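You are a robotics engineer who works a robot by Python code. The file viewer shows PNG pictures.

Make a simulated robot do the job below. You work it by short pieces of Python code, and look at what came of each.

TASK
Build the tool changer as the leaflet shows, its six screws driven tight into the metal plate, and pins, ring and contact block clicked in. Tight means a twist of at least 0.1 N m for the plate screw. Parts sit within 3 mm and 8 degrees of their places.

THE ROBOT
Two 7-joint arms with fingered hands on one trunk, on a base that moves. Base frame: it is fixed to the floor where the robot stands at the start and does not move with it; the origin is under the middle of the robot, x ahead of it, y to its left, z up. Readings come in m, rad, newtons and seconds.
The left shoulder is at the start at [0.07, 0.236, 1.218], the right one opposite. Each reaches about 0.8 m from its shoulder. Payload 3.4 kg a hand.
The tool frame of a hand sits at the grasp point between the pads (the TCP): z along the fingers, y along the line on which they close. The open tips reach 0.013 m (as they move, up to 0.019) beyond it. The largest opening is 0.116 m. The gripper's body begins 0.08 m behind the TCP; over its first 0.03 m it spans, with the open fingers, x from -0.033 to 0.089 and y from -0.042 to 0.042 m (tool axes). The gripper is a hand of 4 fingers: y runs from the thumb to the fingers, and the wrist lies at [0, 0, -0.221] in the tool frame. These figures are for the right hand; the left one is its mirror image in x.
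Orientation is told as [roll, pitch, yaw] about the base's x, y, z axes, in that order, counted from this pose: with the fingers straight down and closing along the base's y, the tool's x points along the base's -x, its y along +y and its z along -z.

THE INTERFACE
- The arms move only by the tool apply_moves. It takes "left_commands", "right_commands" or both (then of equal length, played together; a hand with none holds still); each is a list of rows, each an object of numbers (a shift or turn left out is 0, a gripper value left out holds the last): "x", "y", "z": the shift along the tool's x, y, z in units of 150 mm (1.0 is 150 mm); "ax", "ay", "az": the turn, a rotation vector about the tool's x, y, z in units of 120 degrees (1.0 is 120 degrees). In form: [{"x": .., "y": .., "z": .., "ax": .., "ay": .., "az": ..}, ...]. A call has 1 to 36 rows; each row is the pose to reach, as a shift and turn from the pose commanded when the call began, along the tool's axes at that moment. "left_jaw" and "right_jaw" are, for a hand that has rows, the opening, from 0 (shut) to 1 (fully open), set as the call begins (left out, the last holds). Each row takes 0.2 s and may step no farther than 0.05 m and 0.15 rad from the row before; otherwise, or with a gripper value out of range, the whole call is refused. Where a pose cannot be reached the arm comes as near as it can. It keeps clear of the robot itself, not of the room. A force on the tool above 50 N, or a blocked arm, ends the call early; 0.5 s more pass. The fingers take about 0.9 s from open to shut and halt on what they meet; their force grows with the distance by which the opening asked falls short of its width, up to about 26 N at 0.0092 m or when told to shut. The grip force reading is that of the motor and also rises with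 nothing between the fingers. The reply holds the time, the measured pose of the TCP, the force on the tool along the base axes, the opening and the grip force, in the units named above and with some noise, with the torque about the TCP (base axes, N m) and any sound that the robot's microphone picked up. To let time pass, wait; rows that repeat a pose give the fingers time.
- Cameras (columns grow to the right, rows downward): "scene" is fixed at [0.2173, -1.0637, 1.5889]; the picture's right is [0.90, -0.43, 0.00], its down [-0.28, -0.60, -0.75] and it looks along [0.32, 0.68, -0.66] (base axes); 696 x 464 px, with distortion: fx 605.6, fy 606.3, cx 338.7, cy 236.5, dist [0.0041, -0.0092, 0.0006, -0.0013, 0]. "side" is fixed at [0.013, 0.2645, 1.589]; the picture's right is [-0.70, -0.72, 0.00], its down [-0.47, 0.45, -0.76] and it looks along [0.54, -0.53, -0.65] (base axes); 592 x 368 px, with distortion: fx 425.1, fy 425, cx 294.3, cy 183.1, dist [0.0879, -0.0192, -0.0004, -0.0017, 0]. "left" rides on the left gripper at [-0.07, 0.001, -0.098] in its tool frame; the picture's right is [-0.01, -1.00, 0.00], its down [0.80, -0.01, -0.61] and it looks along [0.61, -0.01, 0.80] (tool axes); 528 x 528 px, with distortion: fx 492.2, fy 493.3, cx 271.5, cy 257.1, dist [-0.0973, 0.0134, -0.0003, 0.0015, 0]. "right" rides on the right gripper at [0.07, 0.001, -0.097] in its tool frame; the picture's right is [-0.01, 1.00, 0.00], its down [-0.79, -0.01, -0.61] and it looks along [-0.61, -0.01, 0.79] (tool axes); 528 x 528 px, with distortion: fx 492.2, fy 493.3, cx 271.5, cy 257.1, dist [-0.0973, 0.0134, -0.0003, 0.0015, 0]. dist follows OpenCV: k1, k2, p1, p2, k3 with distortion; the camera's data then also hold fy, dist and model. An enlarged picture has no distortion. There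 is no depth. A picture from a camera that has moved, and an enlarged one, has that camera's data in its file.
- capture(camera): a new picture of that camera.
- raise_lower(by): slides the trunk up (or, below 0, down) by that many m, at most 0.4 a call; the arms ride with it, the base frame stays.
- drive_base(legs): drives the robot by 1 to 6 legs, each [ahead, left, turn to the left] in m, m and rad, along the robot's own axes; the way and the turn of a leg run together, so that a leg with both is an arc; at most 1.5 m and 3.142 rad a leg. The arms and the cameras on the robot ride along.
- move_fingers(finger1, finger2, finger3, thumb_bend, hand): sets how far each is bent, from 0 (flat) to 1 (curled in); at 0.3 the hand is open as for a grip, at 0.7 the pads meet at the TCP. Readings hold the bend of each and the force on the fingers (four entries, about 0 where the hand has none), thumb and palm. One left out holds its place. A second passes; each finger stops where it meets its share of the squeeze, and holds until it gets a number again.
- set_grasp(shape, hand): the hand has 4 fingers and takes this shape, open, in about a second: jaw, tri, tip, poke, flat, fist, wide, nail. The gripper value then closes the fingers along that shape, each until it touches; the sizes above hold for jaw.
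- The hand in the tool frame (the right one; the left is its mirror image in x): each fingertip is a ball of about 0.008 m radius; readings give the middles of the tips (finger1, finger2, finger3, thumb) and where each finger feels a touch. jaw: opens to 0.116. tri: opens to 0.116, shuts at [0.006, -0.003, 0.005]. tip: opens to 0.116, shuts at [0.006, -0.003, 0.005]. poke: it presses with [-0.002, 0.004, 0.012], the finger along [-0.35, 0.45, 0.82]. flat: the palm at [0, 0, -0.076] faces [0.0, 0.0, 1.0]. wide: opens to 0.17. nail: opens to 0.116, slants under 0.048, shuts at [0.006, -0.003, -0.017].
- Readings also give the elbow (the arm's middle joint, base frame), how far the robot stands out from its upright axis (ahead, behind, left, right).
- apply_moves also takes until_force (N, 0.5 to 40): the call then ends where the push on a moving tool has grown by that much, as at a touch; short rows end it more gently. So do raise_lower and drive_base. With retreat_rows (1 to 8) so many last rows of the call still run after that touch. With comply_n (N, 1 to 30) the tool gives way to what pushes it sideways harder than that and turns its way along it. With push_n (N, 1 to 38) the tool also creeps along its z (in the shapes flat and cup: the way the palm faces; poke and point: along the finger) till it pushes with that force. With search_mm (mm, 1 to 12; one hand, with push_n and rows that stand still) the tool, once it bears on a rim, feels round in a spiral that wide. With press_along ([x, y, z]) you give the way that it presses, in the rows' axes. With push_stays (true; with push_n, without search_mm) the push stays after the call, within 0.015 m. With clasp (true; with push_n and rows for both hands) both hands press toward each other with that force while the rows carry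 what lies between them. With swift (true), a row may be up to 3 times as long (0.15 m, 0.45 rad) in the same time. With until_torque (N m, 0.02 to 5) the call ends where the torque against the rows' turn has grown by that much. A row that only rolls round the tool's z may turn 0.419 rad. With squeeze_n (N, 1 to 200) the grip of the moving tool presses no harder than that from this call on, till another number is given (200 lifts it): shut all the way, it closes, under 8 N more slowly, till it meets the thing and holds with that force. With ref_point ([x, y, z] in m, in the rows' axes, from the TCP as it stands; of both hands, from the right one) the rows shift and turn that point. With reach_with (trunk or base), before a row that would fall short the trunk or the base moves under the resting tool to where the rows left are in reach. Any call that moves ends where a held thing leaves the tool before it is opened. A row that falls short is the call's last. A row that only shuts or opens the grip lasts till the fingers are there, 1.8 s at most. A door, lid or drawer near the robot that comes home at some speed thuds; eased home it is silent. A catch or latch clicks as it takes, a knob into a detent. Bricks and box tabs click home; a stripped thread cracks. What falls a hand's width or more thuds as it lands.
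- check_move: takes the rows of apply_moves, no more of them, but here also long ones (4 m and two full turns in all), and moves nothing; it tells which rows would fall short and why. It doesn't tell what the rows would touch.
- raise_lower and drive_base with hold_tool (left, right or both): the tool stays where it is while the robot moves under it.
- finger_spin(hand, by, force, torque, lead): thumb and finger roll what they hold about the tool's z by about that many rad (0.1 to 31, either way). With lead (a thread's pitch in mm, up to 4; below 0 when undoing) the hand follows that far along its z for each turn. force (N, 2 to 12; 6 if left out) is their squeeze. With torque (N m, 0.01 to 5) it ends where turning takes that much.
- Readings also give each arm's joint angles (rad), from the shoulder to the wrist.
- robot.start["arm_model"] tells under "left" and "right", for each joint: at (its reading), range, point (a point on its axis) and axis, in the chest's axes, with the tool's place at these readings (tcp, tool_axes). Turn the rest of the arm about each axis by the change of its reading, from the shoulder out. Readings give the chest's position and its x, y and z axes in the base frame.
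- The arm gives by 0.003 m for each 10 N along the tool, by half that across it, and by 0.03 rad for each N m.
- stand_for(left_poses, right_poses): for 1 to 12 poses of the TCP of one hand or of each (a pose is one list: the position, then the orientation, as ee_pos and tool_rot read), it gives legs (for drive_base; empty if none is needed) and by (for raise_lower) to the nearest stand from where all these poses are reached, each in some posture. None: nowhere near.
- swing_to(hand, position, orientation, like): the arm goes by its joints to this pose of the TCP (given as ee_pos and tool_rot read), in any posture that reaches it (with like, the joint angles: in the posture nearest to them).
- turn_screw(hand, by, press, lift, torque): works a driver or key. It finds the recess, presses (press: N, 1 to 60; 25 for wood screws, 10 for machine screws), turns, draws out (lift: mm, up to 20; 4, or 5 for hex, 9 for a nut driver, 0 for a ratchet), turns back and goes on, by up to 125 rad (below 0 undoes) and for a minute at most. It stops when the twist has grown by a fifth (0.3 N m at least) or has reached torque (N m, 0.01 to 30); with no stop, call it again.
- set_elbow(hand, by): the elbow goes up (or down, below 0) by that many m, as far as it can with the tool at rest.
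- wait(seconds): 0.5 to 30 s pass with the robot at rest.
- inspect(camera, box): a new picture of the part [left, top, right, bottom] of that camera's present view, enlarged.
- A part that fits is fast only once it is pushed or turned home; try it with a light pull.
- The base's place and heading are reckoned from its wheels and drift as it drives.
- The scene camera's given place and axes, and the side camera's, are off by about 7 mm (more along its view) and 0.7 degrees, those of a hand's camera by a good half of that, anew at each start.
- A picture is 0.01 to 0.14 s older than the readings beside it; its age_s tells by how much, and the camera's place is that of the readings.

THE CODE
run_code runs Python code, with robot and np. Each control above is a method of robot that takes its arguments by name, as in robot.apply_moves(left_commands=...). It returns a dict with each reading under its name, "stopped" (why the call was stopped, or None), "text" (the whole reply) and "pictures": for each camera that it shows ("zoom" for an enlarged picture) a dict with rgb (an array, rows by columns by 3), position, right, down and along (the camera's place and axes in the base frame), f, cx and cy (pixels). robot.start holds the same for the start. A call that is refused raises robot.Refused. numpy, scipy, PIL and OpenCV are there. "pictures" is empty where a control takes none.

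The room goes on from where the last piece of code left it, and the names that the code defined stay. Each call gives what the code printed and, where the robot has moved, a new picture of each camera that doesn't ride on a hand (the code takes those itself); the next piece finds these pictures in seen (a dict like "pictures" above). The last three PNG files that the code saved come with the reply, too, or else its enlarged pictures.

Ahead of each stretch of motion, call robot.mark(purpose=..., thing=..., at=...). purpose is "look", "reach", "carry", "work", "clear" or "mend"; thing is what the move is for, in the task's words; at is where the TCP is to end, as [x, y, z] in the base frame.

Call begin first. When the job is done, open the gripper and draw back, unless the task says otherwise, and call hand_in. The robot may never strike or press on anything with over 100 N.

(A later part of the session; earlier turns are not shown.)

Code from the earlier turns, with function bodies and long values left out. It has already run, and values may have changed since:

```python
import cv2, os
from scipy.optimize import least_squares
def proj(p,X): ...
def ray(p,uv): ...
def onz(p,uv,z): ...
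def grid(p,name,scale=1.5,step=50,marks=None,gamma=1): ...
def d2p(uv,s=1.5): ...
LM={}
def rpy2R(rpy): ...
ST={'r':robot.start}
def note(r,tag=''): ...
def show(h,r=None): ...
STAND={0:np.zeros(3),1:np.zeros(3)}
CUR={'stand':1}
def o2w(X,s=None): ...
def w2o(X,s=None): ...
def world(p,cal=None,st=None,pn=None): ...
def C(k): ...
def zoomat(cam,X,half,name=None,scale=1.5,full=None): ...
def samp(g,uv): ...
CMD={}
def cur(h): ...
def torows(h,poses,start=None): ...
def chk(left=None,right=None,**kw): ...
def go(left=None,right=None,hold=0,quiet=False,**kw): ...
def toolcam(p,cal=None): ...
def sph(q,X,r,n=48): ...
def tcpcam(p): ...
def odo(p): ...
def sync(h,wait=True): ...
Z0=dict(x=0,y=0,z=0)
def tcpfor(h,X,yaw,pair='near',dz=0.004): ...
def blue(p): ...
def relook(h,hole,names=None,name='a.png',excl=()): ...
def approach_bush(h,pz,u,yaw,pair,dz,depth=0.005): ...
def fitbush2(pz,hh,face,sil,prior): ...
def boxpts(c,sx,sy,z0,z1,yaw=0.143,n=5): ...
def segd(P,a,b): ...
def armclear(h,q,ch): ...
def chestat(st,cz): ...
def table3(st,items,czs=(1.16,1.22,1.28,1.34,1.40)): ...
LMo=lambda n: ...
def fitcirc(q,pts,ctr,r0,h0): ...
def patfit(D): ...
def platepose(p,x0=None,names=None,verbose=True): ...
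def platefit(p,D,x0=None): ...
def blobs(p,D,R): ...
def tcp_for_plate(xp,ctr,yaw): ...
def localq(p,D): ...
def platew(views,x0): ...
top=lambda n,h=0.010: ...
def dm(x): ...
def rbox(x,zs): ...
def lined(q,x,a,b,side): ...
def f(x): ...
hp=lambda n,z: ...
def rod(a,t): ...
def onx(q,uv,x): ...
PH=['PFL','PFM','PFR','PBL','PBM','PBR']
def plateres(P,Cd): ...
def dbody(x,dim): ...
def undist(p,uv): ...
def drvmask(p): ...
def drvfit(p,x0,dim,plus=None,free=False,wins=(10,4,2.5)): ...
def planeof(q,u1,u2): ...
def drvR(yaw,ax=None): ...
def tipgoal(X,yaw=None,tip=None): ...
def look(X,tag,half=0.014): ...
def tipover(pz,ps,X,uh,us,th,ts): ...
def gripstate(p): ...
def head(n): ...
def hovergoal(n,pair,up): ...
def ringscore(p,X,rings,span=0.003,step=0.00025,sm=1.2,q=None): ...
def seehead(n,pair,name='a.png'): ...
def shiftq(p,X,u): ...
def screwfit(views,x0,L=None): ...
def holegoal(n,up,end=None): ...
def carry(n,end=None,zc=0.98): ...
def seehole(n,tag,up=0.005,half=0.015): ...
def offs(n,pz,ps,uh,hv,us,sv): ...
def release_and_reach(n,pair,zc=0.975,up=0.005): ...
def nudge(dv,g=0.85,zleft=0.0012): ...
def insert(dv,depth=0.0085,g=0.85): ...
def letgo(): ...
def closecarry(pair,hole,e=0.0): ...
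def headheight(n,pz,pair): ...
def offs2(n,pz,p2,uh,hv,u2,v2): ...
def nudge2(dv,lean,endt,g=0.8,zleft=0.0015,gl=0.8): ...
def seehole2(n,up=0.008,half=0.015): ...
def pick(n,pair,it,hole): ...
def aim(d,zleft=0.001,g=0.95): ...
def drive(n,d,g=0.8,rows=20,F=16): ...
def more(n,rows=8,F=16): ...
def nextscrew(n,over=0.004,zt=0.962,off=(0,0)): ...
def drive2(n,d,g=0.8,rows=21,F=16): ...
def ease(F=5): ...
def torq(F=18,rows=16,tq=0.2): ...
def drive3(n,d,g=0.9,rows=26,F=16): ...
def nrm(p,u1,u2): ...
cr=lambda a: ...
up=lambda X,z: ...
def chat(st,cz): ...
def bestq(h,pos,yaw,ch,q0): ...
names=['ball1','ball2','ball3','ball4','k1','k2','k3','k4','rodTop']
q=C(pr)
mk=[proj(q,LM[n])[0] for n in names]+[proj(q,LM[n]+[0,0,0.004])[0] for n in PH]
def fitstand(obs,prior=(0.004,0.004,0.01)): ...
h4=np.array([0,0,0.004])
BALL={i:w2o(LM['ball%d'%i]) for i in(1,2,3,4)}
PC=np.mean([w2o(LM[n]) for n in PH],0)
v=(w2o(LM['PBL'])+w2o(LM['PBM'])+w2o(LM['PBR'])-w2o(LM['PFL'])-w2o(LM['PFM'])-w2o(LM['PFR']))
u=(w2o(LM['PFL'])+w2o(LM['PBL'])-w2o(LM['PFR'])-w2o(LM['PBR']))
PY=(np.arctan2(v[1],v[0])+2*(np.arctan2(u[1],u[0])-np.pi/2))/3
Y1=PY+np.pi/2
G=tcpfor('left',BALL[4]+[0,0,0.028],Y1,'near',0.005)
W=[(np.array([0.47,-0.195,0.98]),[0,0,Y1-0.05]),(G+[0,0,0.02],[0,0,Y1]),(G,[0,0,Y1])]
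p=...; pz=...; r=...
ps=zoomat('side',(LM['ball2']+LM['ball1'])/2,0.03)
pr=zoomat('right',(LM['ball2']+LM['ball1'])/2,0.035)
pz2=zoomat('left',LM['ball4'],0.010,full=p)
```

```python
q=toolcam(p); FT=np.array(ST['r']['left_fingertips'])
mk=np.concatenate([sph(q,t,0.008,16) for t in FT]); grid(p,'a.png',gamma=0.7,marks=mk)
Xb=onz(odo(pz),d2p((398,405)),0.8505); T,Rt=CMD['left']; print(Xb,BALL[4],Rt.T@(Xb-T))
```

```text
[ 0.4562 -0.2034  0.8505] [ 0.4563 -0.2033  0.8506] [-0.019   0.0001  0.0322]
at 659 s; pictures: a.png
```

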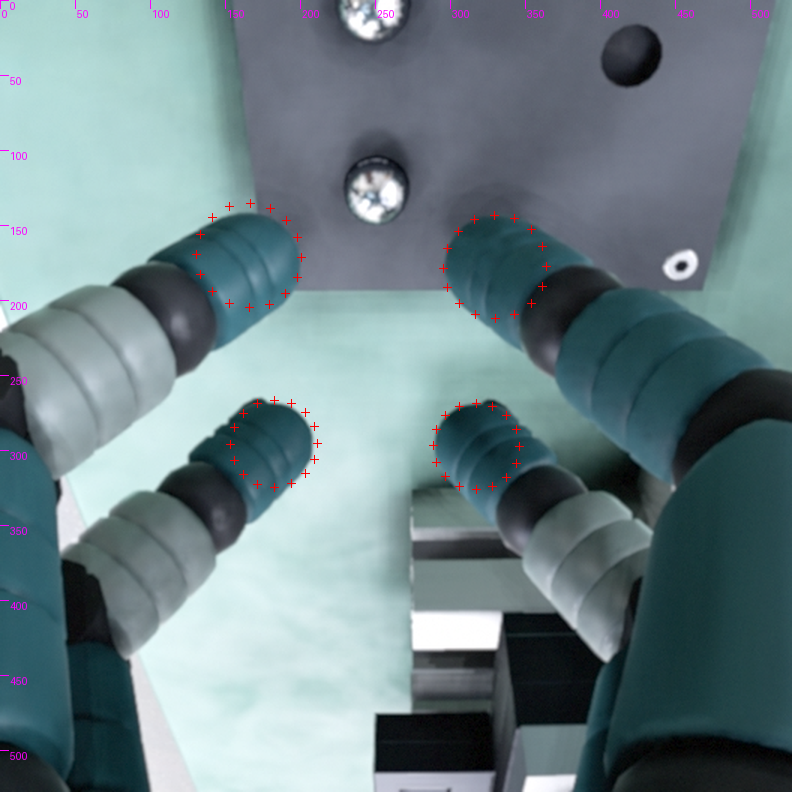

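```python
NX=-0.0182
def balldown(Xb,yaw):
    T,Rt=CMD['left']; Rn=rpy2R([0,0,yaw]); G=np.r_[Xb[:2],0.8617]-Rn@np.array([NX,0,0])
    robot.mark(purpose='reach',thing='ball',at=[float(v) for v in G])
    dz=T[2]-G[2]; PS=[(G+(T-G)*[0.3,0.3,0.65],Rn),(G+[0,0,dz*0.35],Rn),(G+[0,0,0.003],Rn),(G+[0,0,0.001],Rn),(G,Rn)]
    r=note(robot.apply_moves(left_commands=torows('left',PS),until_force=2)); CMD['left']=None; show('left')
    p=sync('left',wait=False); return p
def seeball(p,name='a.png'):
    T,Rt=tcpcam(p); X=T+Rt@np.array([NX,0,0.0115]); pz=zoomat('left',o2w(X),0.016,full=p); grid(pz,name,gamma=0.7); return pz
def ballfit(pz,p,c,z=None,rpx=None):
    """ball's middle in the tool frame from its centre pixel and either its height or its radius in pixels"""
    q=odo(pz); T,Rt=tcpcam(p); o,v=ray(q,d2p(c))
    X=onz(q,d2p(c),z) if z is not None else o+v*0.006/np.sin(np.arctan(rpx/1.5/q['f']))
    print('ball',np.round(X,4),'in tool',np.round(Rt.T@(X-T)*1000,1),'radius px',round(1.5*q['f']*0.006/np.linalg.norm(X-o),1)); return X,Rt.T@(X-T)
p=balldown(Xb,Y1); pz=seeball(p)
```

```text
left t 661.1 stop None pos [ 0.4578 -0.2218  0.8651] rot [0.006 0.002 1.707] F [-0.3, 0.4, 0.5] T [0.02, 0.01, -0.03] w 0.0212 gf 0.0 ff [0.1, 0.0, 0.0, 0.0, 0.0, 0.0]
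    left joints allow a turn about the tool's z of: [5.061, -1.745] | stops so far: 1, the hardest at 64 N
left TCPcam [ 0.4585 -0.2209  0.8635] [0.0021 0.001  1.7071] reading [ 0.4578 -0.2218  0.8651] F [-0.3, 0.4, 0.5]
at 661 s; pictures: scene, side, a.png
```

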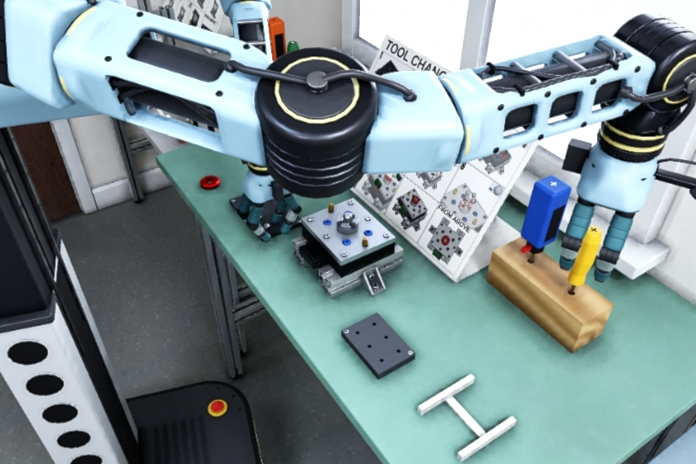

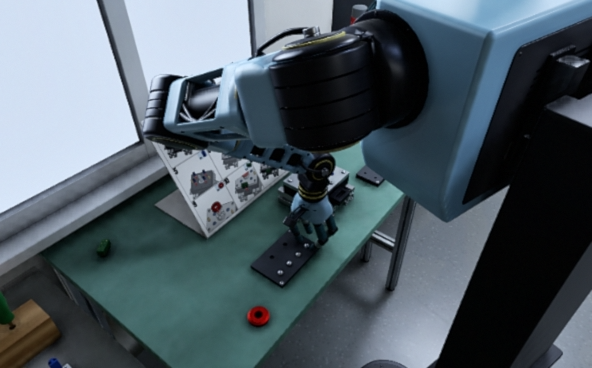

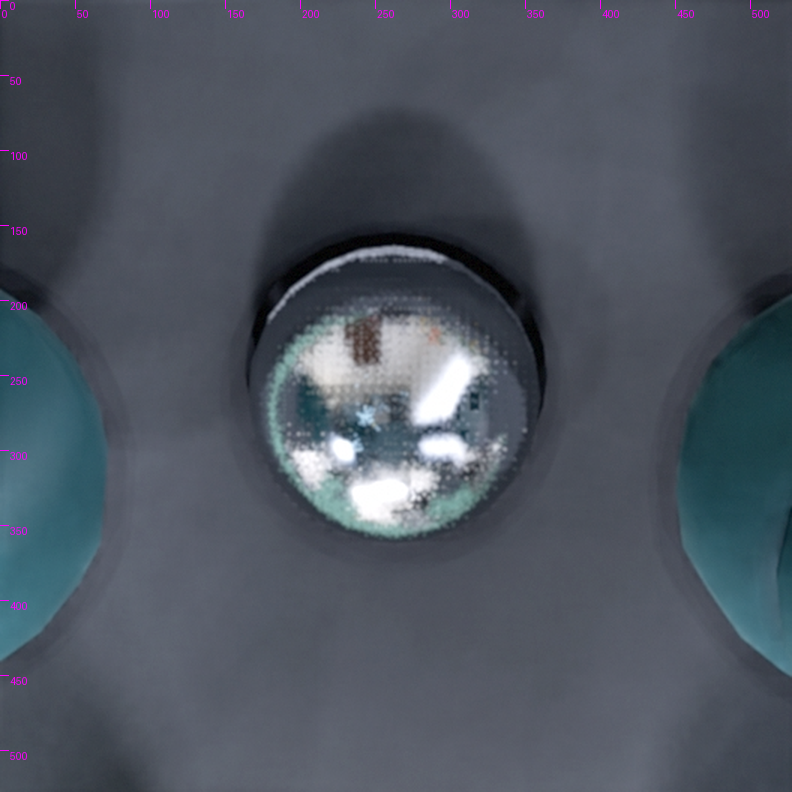

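```python
ballfit(pz,p,(395,391),z=0.8505)
T,Rt=CMD['left']; robot.mark(purpose='work',thing='ball',at=[float(v) for v in T])
r=note(robot.apply_moves(left_commands=[Z0]*2,push_n=2)); show('left')
r=note(robot.apply_moves(left_commands=[Z0]*4,left_jaw=0.0,squeeze_n=5,push_n=2)); CMD['left']=None; show('left'); print(r['left_fingertips'],r.get('left_touch'))
p=sync('left',wait=False); pz=seeball(p)
```

```text
ball [ 0.4559 -0.2032  0.8505] in tool [-17.9   0.2  13. ] radius px 142.1
left t 661.8 stop None pos [ 0.4591 -0.2207  0.8617] rot [0.004 0.002 1.707] F [0.8, 0.3, 0.8] T [0.0, 0.02, -0.01] w 0.0212 gf 0.1 ff [0.0, 0.1, 0.1, 0.0, 1.1, 0.0]
    left joints allow a turn about the tool's z of: [5.236, -1.745] | stops so far: 1, the hardest at 64 N
left t 663.5 stop None pos [ 0.4587 -0.2202  0.864 ] rot [0.004 0.    1.707] F [-0.5, 0.1, 3.9] T [0.1, -0.05, -0.02] w 0.0001 gf 5.0 ff [3.7, 0.1, 0.1, 0.0, 4.2, 0.1]
    left joints allow a turn about the tool's z of: [5.236, -1.745] | stops so far: 1, the hardest at 64 N
[[-0.0184, 0.0061, 0.0027], [0.0186, 0.0065, 0.0038], [0.0189, -0.0048, 0.0041], [-0.0185, -0.0048, 0.0039]] [[-0.0167, 0.0035, 0.009], None, None, [-0.0169, -0.0017, 0.0091]]
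left TCPcam [ 0.4578 -0.2218  0.864 ] [0.0027 0.0016 1.7053] reading [ 0.4587 -0.2202  0.864 ] F [-0.5, 0.1, 3.9]
at 664 s; pictures: scene, side, a.png
```

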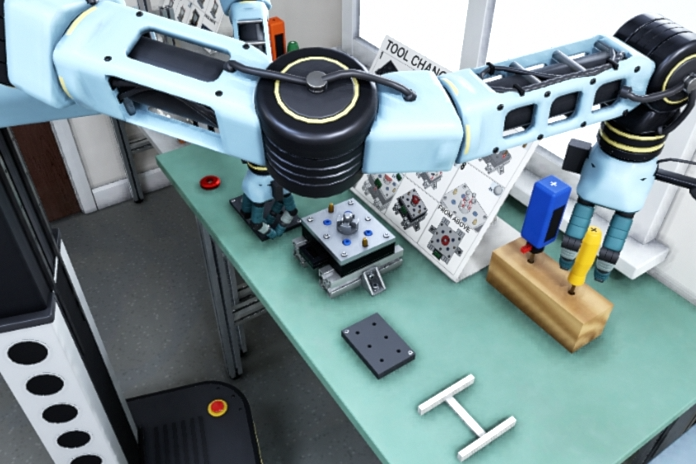

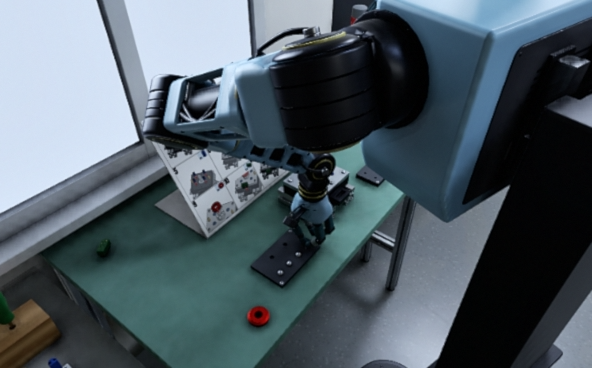

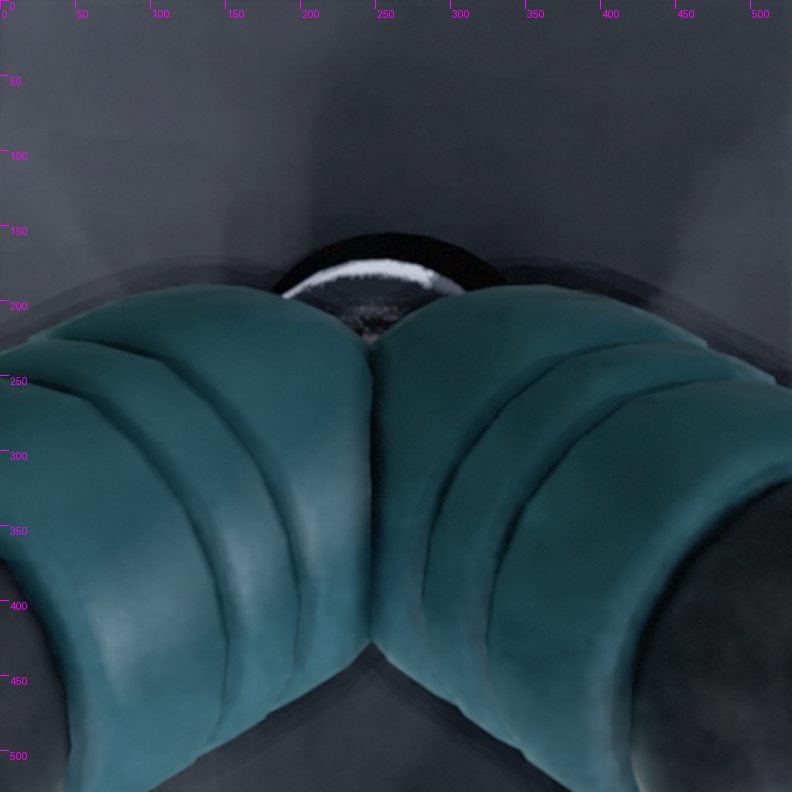

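```python
T,Rt=CMD['left']; robot.mark(purpose='mend',thing='ball',at=[float(v) for v in T+[0,0,0.04]])
r=note(robot.apply_moves(left_commands=[Z0],left_jaw=0.2)); show('left')
r=go(left=[(T+[0,0,0.04],None)],v=0.02,quiet=True)
r=note(robot.set_grasp(shape='nail',hand='left')); show('left'); print(r['left_fingertips'],r['left_bend'])
r=go(left=[(T+[0,0,0.022],None)],n=5,left_jaw=0.19,quiet=True); show('left'); print(r['left_fingertips'],r['left_bend'])
p=sync('left'); print(ST['r']['left_fingertips']); q=toolcam(p); FT=np.array(ST['r']['left_fingertips'])
grid(p,'a.png',gamma=0.7,marks=np.concatenate([sph(q,t,0.008,8) for t in FT]))
T,Rt=CMD['left']; ps=zoomat('scene',o2w(T+[0,0,0.0]),0.05); grid(ps,'b.png',gamma=0.7); pe=zoomat('side',o2w(T),0.05); grid(pe,'c.png',gamma=0.6)
```

```text
left t 664.5 stop None pos [ 0.4589 -0.2224  0.8638] rot [0.006 0.002 1.707] F [-0.5, -1.0, -0.9] T [-0.04, 0.0, -0.03] w 0.024 gf 0.1 ff [0.1, 0.1, 0.1, 0.0, 0.1, 0.0]
    left joints allow a turn about the tool's z of: [5.236, -1.745] | stops so far: 1, the hardest at 64 N
left t 666.8 stop None pos [ 0.4577 -0.2211  0.9035] rot [0.004 0.002 1.707] F [0.6, -0.8, -0.7] T [-0.02, -0.04, 0.02] w 0.1159 gf 0.0 ff [0.0, 0.0, 0.0, 0.1, 0.0, 0.0]
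    stops so far: 1, the hardest at 64 N
[[-0.0186, 0.0646, 0.0046], [0.0188, 0.0652, 0.0039], [0.0185, -0.0653, 0.0046], [-0.0182, -0.0651, 0.0043]] [0.31, 0.31, 0.31, 0.29]
left t 668.4 stop None pos [ 0.4591 -0.221   0.886 ] rot [0.004 0.002 1.707] F [-0.1, 0.3, -0.2] T [-0.02, 0.01, 0.02] w 0.0257 gf 0.1 ff [0.1, 0.0, 0.0, 0.1, 0.1, 0.0]
    left joints allow a turn about the tool's z of: [5.236, -1.745] | stops so far: 1, the hardest at 64 N
[[-0.0195, 0.0212, -0.0171], [0.0188, 0.0224, -0.0185], [0.0186, -0.0217, -0.0172], [-0.0178, -0.0203, -0.0167]] [0.65, 0.65, 0.64, 0.48]
left TCPcam [ 0.4589 -0.2196  0.8842] [0.003  0.0008 1.7078] reading [ 0.4591 -0.221   0.8861] F [-0.1, -1.1, 0.6]
[[-0.0184, 0.0192, -0.0178], [0.0187, 0.0191, -0.0173], [0.0189, -0.0201, -0.0175], [-0.0183, -0.0188, -0.0186]]
at 669 s; pictures: scene, side, a.png, b.png, c.png
```

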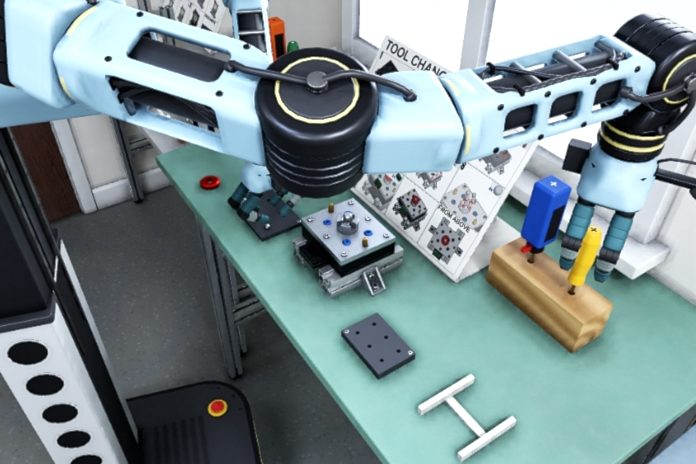

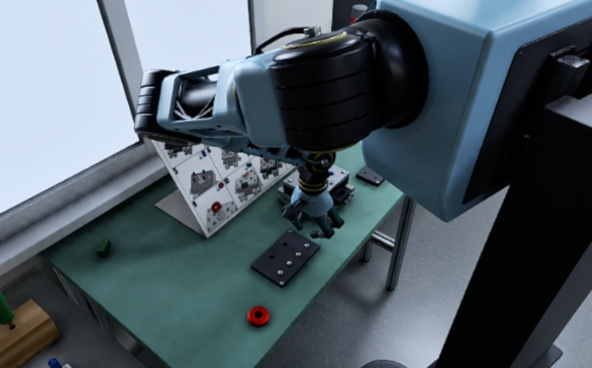

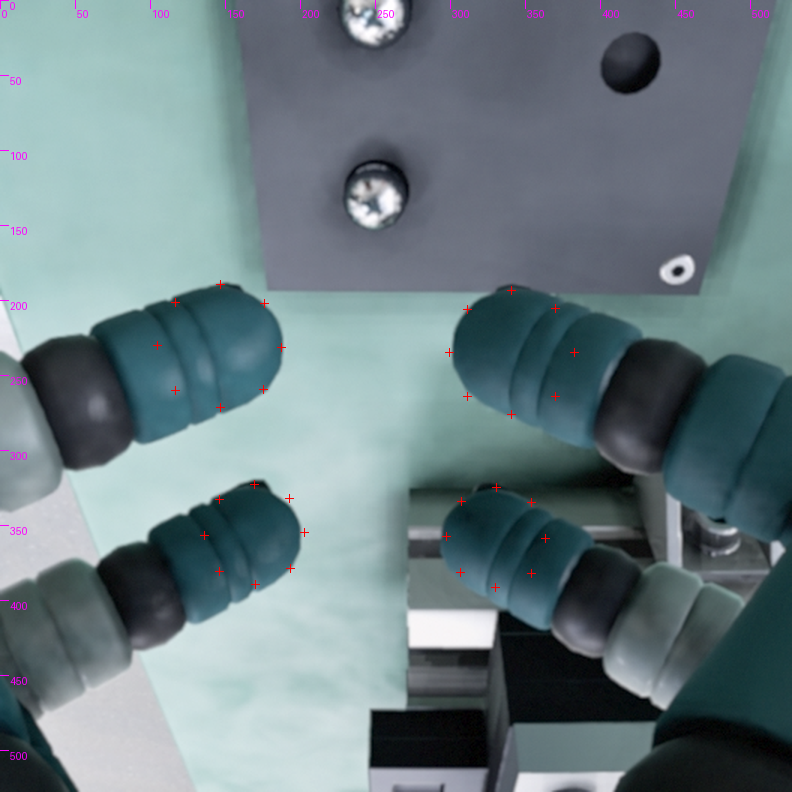

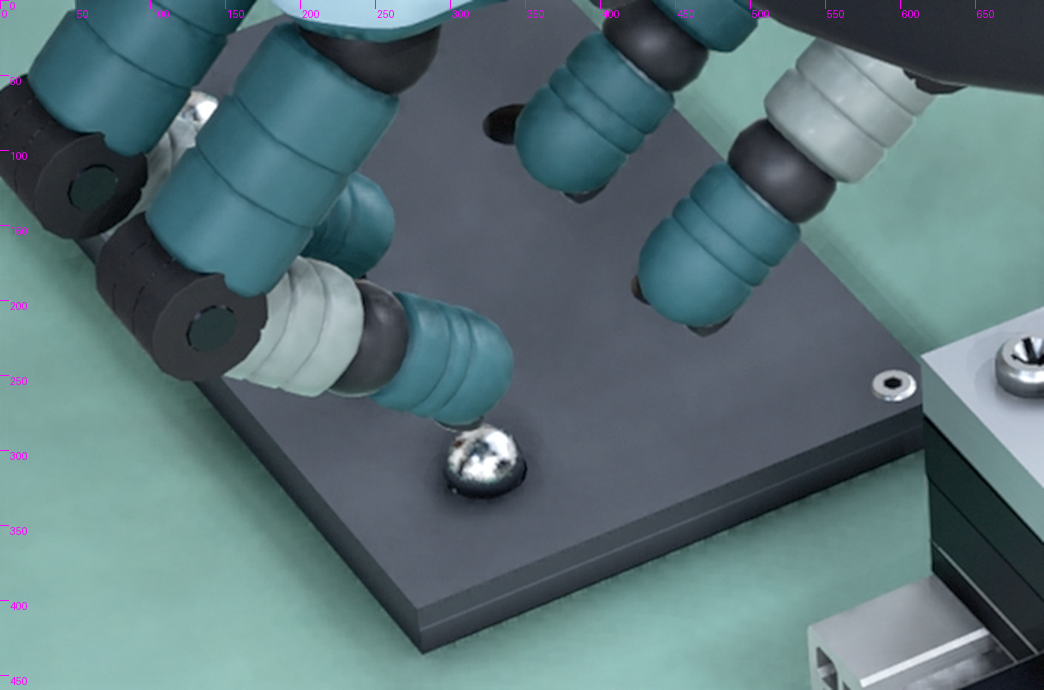

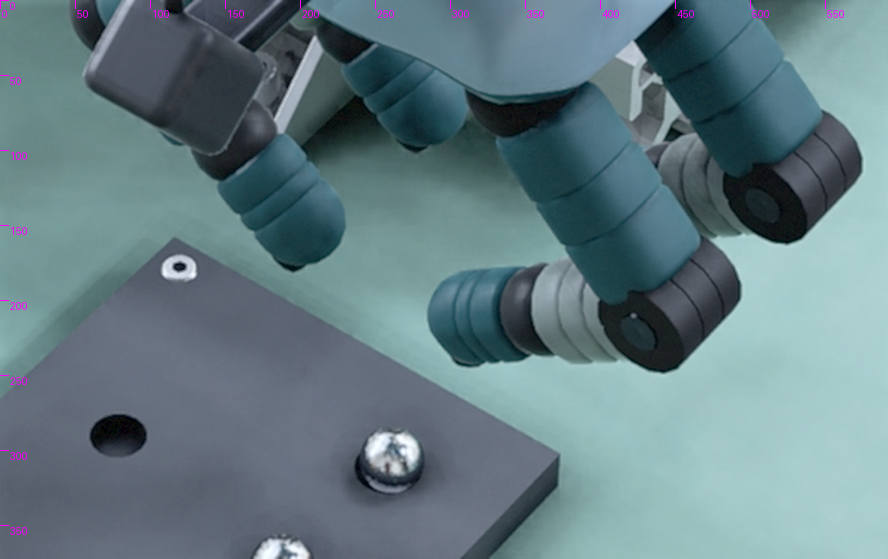

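```python
T,Rt=CMD['left']; FT=np.array(ST['r']['left_fingertips']); tips=T+FT@Rt.T
pa=zoomat('scene',o2w(tips[2]),0.018); grid(pa,'a.png',gamma=0.55)
pb=zoomat('left',o2w((tips[1]+tips[2])/2),0.034); grid(pb,'b.png',gamma=0.55)
pc=zoomat('right',o2w((tips[1]+tips[2])/2),0.035); grid(pc,'c.png',gamma=0.55)
print(tips)
```

```text
[[ 0.4374 -0.204   0.902 ]
 [ 0.4426 -0.2407  0.9015]
 [ 0.4814 -0.2356  0.9016]
 [ 0.475  -0.1989  0.9027]]
at 669 s; pictures: a.png, b.png, c.png
```

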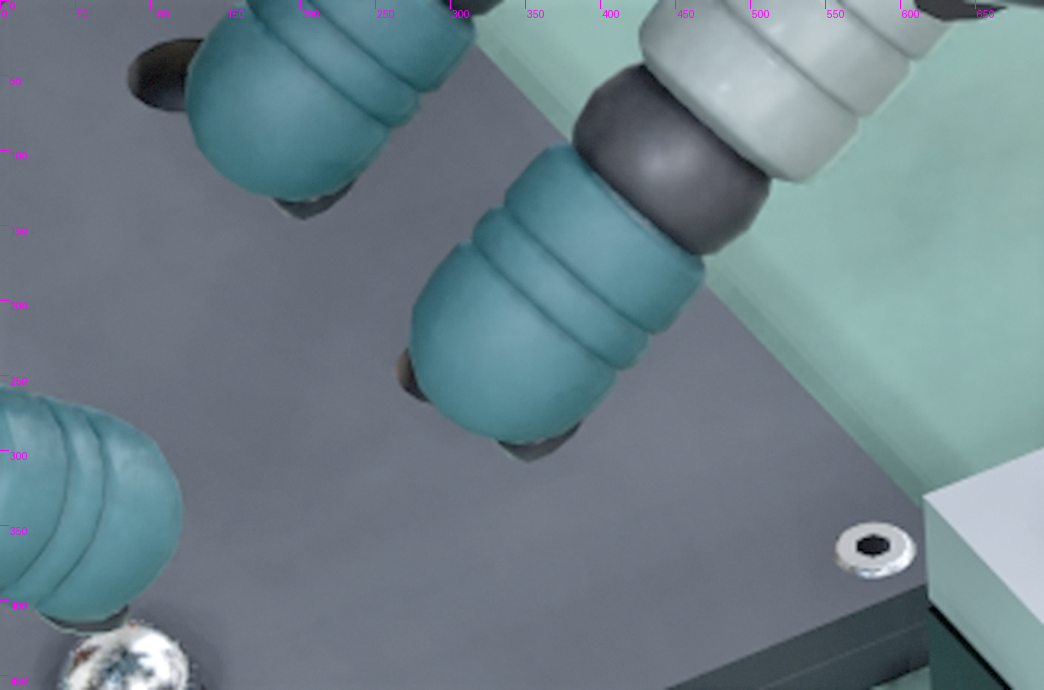

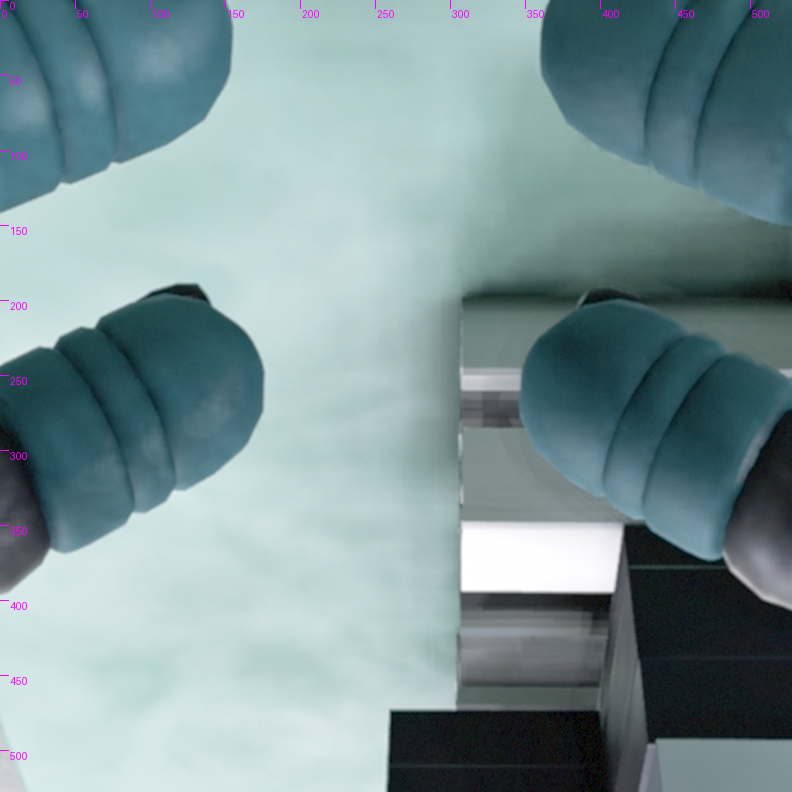

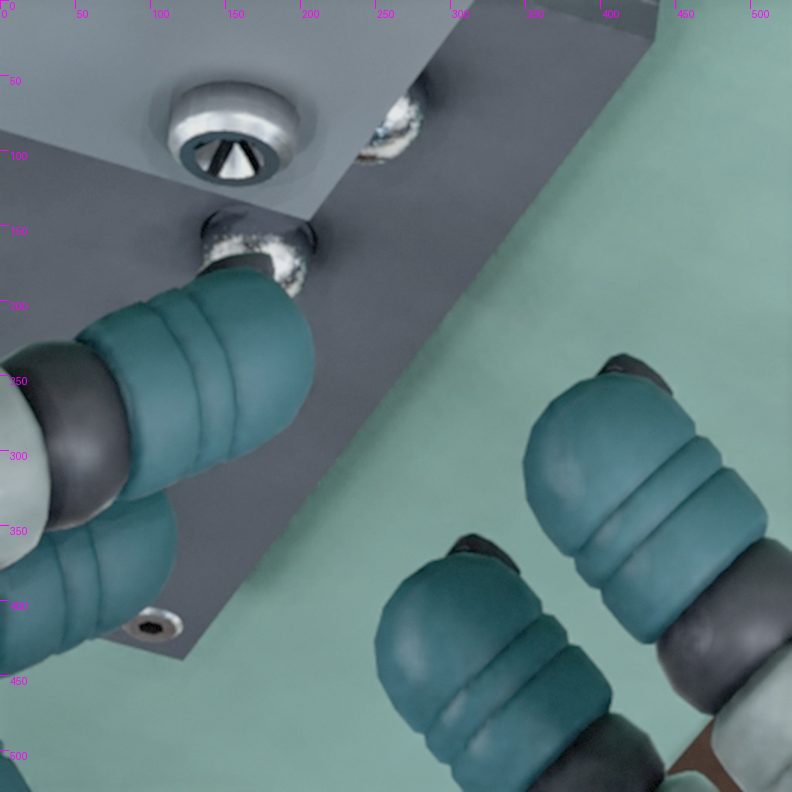

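```python
def findball(p,X,z=None,name='a.png',half=0.012):
    """fit the ball's outline; X odometry frame"""
    pz=zoomat(p['cam'],o2w(X),half,full=p); q=odo(pz); g=cv2.GaussianBlur(np.log(pz['rgb'].astype(np.float32).mean(2)+8),(0,0),1.0)
    gx=cv2.Sobel(g,cv2.CV_32F,1,0); gy=cv2.Sobel(g,cv2.CV_32F,0,1); A=sph(q,X,0.006,90); c=A.mean(0); N=(A-c)/np.linalg.norm(A-c,axis=1)[:,None]; best=np.zeros(2)
    for sp,stp in((60,2),(2,0.5)):
        S=[(np.sqrt(np.abs(samp(gx,A+d)*N[:,0]+samp(gy,A+d)*N[:,1])).mean(),tuple(d)) for d in [best+np.array([i,j]) for i in np.arange(-sp,sp+1e-9,stp) for j in np.arange(-sp,sp+1e-9,stp)]]
        best=np.array(max(S)[1])
    grid(pz,name,gamma=0.65,marks=(A+best)[::6]); Y=onz(q,proj(q,X)[0]+best,X[2] if z is None else z); T,Rt=tcpcam(p)
    print('ball',np.round(Y,4),'in tool',np.round(Rt.T@(Y-T)*1000,1)); return Y,pz
Xb,pz=findball(p,BALL[4])
```

```text
ball [ 0.4559 -0.2029  0.8506] in tool [-17.    0.6  33.6]
at 669 s; pictures: a.png
```

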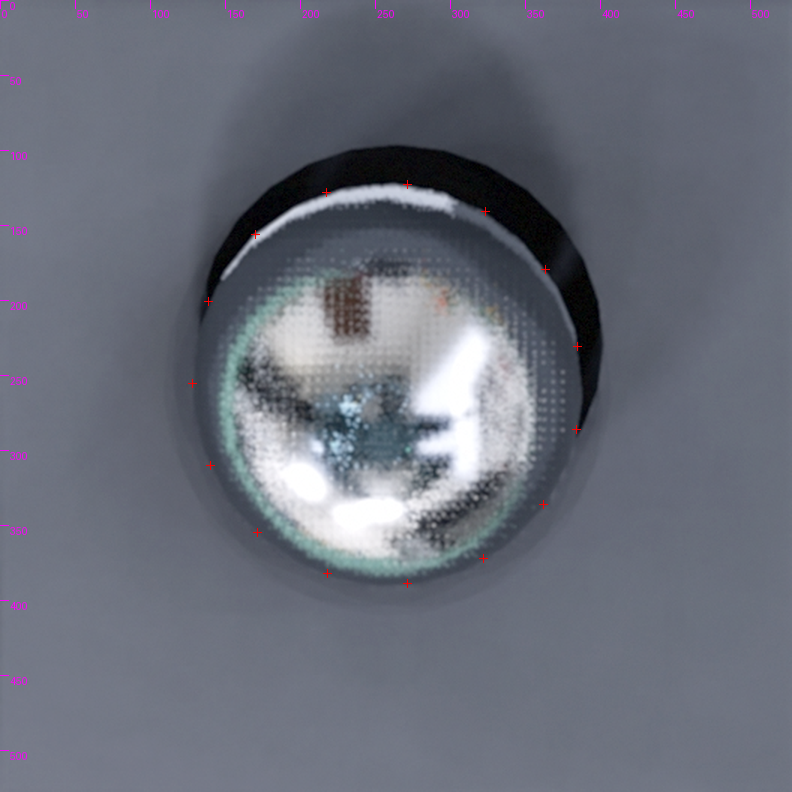

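```python
NX=-0.0183; NZ=-0.0178
def balldown(Xb,yaw,zt=0.8392):
    T,Rt=CMD['left']; Rn=rpy2R([0,0,yaw]); G=np.r_[Xb[:2],zt]-Rn@np.array([NX,0,0])
    robot.mark(purpose='reach',thing='ball',at=[float(v) for v in G])
    dz=T[2]-G[2]; PS=[(G+(T-G)*[0.3,0.3,0.7],Rn),(G+[0,0,dz*0.4],Rn),(G+[0,0,dz*0.18],Rn),(G+[0,0,0.002],Rn),(G,Rn)]
    r=note(robot.apply_moves(left_commands=torows('left',PS),until_force=3)); CMD['left']=None; show('left')
    return sync('left',wait=False)
p=balldown(Xb,Y1); Xb2,pz=findball(p,Xb,half=0.018); grid(p,'b.png',gamma=0.7)
```

```text
left t 671.4 stop None pos [ 0.4568 -0.222   0.8416] rot [ 0.005 -0.002  1.698] F [0.3, -0.2, 0.2] T [-0.01, -0.02, 0.04] w 0.0229 gf 0.0 ff [0.1, 0.1, 0.1, 0.0, 0.0, 0.1]
    left joints allow a turn about the tool's z of: [5.061, -1.745] | stops so far: 1, the hardest at 64 N
left TCPcam [ 0.4579 -0.222   0.8387] [ 0.0047 -0.0009  1.6979] reading [ 0.4568 -0.222   0.8416] F [0.3, -0.2, 0.2]
ball [ 0.4554 -0.2027  0.8506] in tool [-19.4   0.  -11.8]
at 671 s; pictures: scene, side, a.png, b.png
```

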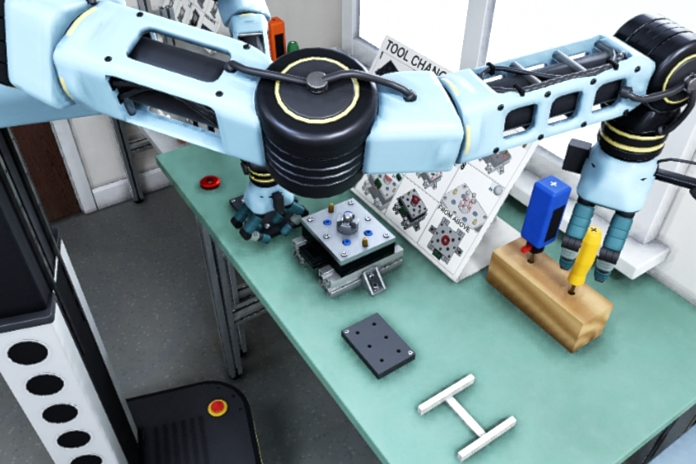

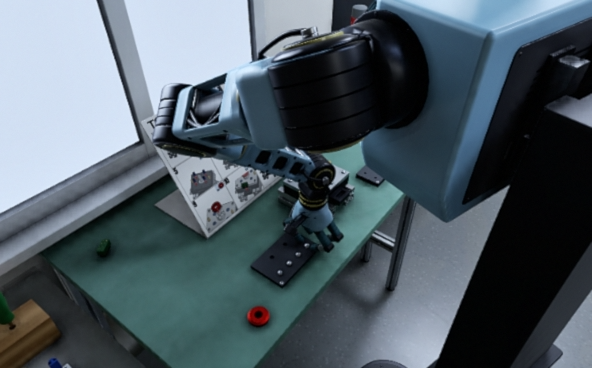

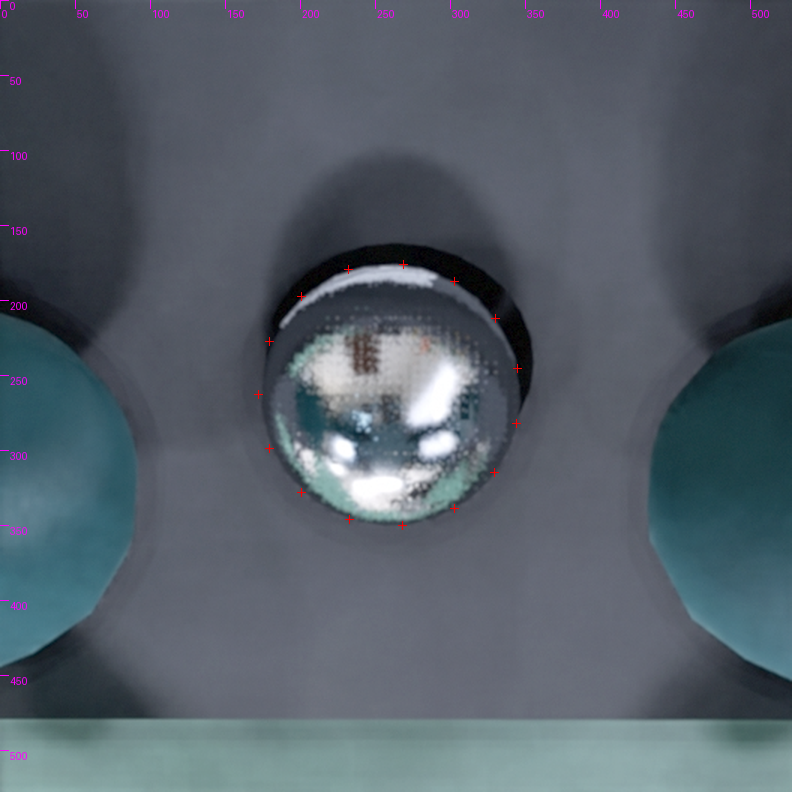

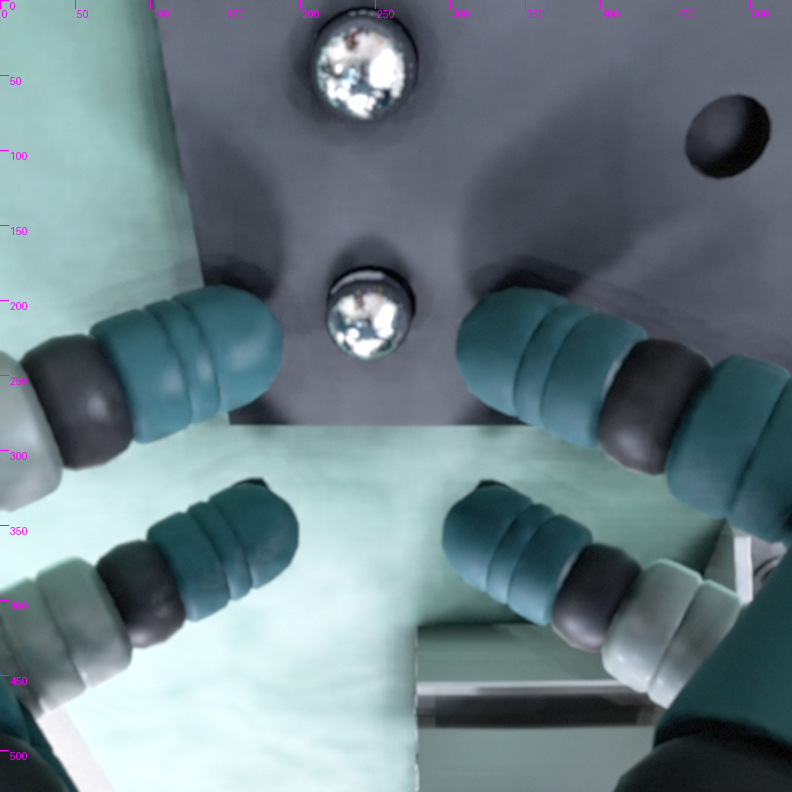

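```python
T,Rt=CMD['left']; robot.mark(purpose='work',thing='ball',at=[float(v) for v in T])
r=note(robot.apply_moves(left_commands=[Z0]*4,push_n=4)); show('left'); print(r['left_fingertips'],r.get('left_touch'))
r=note(robot.apply_moves(left_commands=[Z0]*4,left_jaw=0.0,squeeze_n=5,push_n=4)); CMD['left']=None; show('left'); print(r['left_fingertips'],r.get('left_touch'))
p=sync('left',wait=False); pz=zoomat('left',LM['ball4'],0.018,full=p); grid(pz,'a.png',gamma=0.65)
ps=zoomat('scene',LM['ball4'],0.025); grid(ps,'b.png',gamma=0.6)
```

```text
left t 672.5 stop None pos [ 0.4573 -0.2232  0.8403] rot [ 0.003 -0.004  1.698] F [1.6, 1.0, 5.2] T [0.1, -0.03, -0.02] w 0.0224 gf 0.1 ff [1.2, 0.0, 0.0, 0.1, 4.0, 0.1]
    left joints allow a turn about the tool's z of: [5.061, -1.745] | stops so far: 1, the hardest at 64 N
[[-0.0184, 0.0192, -0.0178], [0.0187, 0.0191, -0.0173], [0.0187, -0.0189, -0.0167], [-0.0183, -0.0188, -0.0177]] [[-0.017, 0.0151, -0.0084], None, None, [-0.0152, -0.0172, -0.0086]]
left t 673.9 stop None pos [ 0.457  -0.2233  0.8398] rot [ 0.005 -0.002  1.698] F [0.4, -0.4, 3.8] T [0.06, -0.04, -0.04] w 0.0027 gf 5.0 ff [4.3, 0.0, 0.1, 0.1, 4.9, 0.0]
    left joints allow a turn about the tool's z of: [5.061, -1.745] | stops so far: 1, the hardest at 64 N
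[[-0.0192, 0.01, -0.0183], [0.0189, 0.0064, -0.0194], [0.0188, -0.0061, -0.019], [-0.0185, -0.0089, -0.017]] [[-0.019, 0.0044, -0.0152], None, None, [-0.0187, -0.0037, -0.0132]]
left TCPcam [ 0.4584 -0.2233  0.8384] [ 0.0054 -0.      1.6981] reading [ 0.457  -0.2233  0.8398] F [0.4, -0.4, 3.8]
at 674 s; pictures: scene, side, a.png, b.png
```

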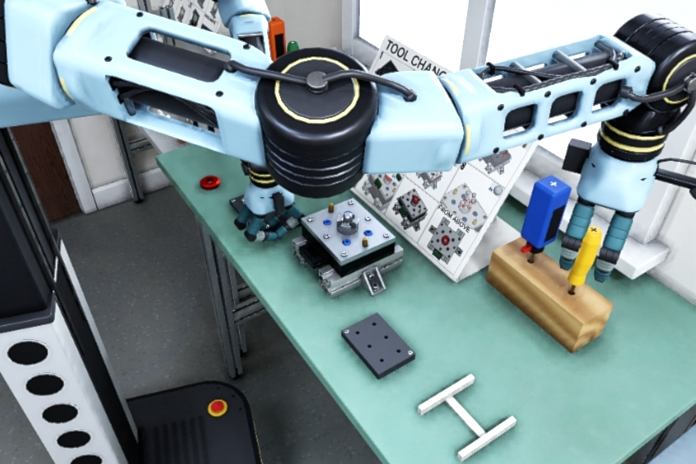

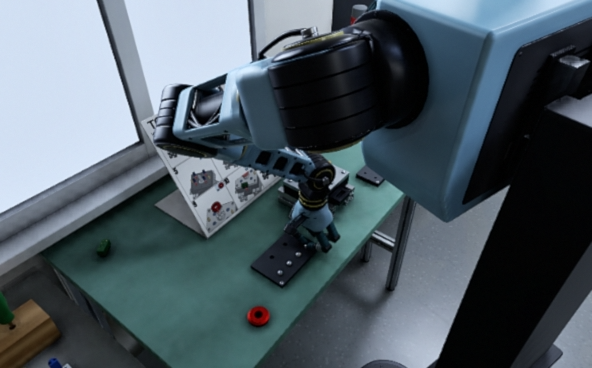

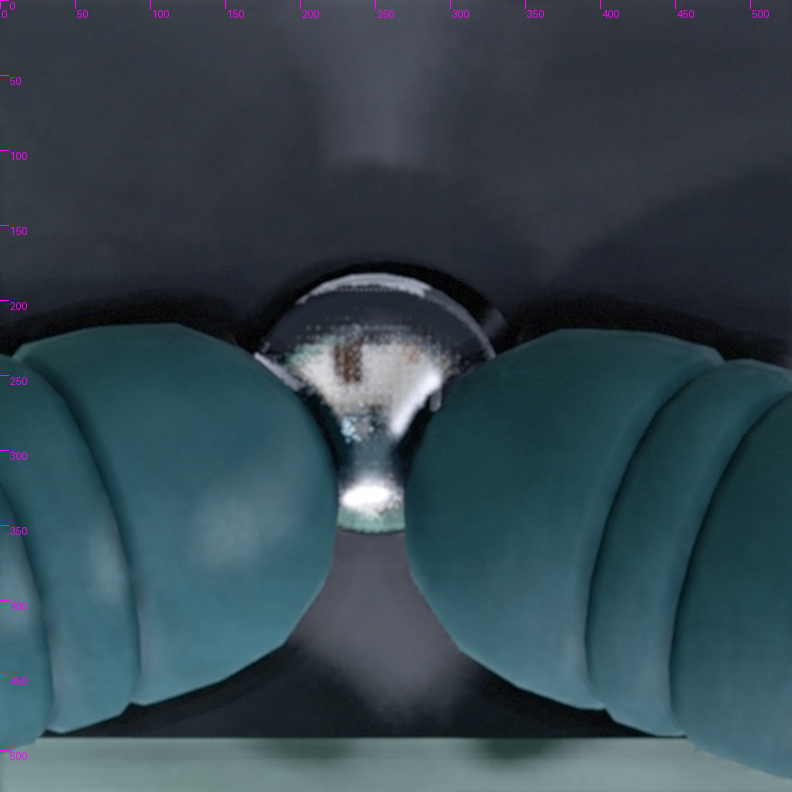

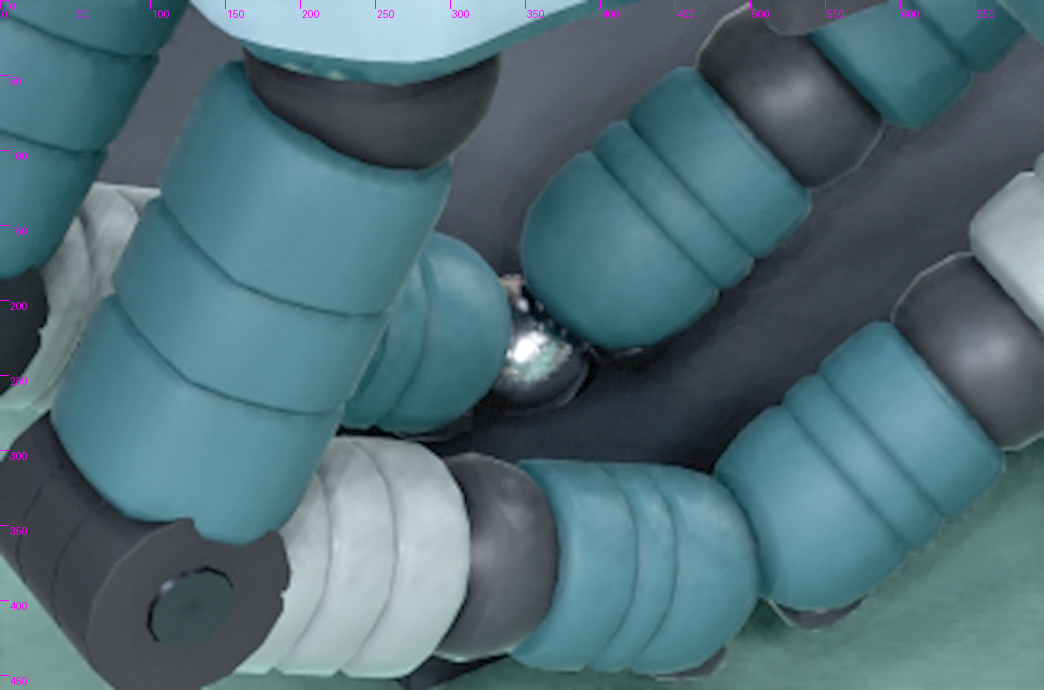

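```python
T,Rt=cur('left'); robot.mark(purpose='carry',thing='ball',at=[float(v) for v in T+[0,0,0.008]])
r=go(left=[(T+[0,0,0.009],None)],n=2,quiet=True); show('left'); print(r['left_fingertips'],r.get('left_touch'))
p=sync('left'); print(ST['r']['left_finger forces'],ST['r']['left_fingertips'],ST['r'].get('left_touch'))
pz=zoomat('left',LM['ball4']+[0,0,0.006],0.018,full=p); grid(pz,'a.png',gamma=0.65)
ps=zoomat('scene',LM['ball4']+[0,0,0.006],0.025); grid(ps,'b.png',gamma=0.6)
```

```text
left t 675.3 stop stopped in row 2 (left hand): the held thing left the tool; the commanded pose is now the measured one pos [ 0.4582 -0.2241  0.849 ] rot [0.005 0.    1.698] F [-1.0, -1.3, -0.2] T [0.03, 0.0, 0.0] w 0.0 gf 5.0 ff [0.0, 0.1, 0.1, 0.0, 0.0, 0.0]
    left joints allow a turn about the tool's z of: [5.061, -1.745] | stops so far: 1, the hardest at 64 N | stopped in row 2 (left hand): the held thing left the tool; the commanded pose is now the measured one
[[-0.0191, 0.0068, -0.019], [0.0198, 0.0052, -0.0174], [0.0193, -0.0056, -0.0179], [-0.0182, -0.0066, -0.0188]] None
left TCPcam [ 0.4577 -0.2237  0.8461] [0.005  0.002  1.6971] reading [ 0.4582 -0.2241  0.8489] F [0.0, -0.1, 0.6]
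[0.0, 0.0, 0.0, 0.1, 0.0, 0.0] [[-0.0191, 0.0068, -0.019], [0.0198, 0.0052, -0.0174], [0.0193, -0.0056, -0.0179], [-0.0178, -0.0061, -0.0189]] None
at 676 s; pictures: scene, side, a.png, b.png
```

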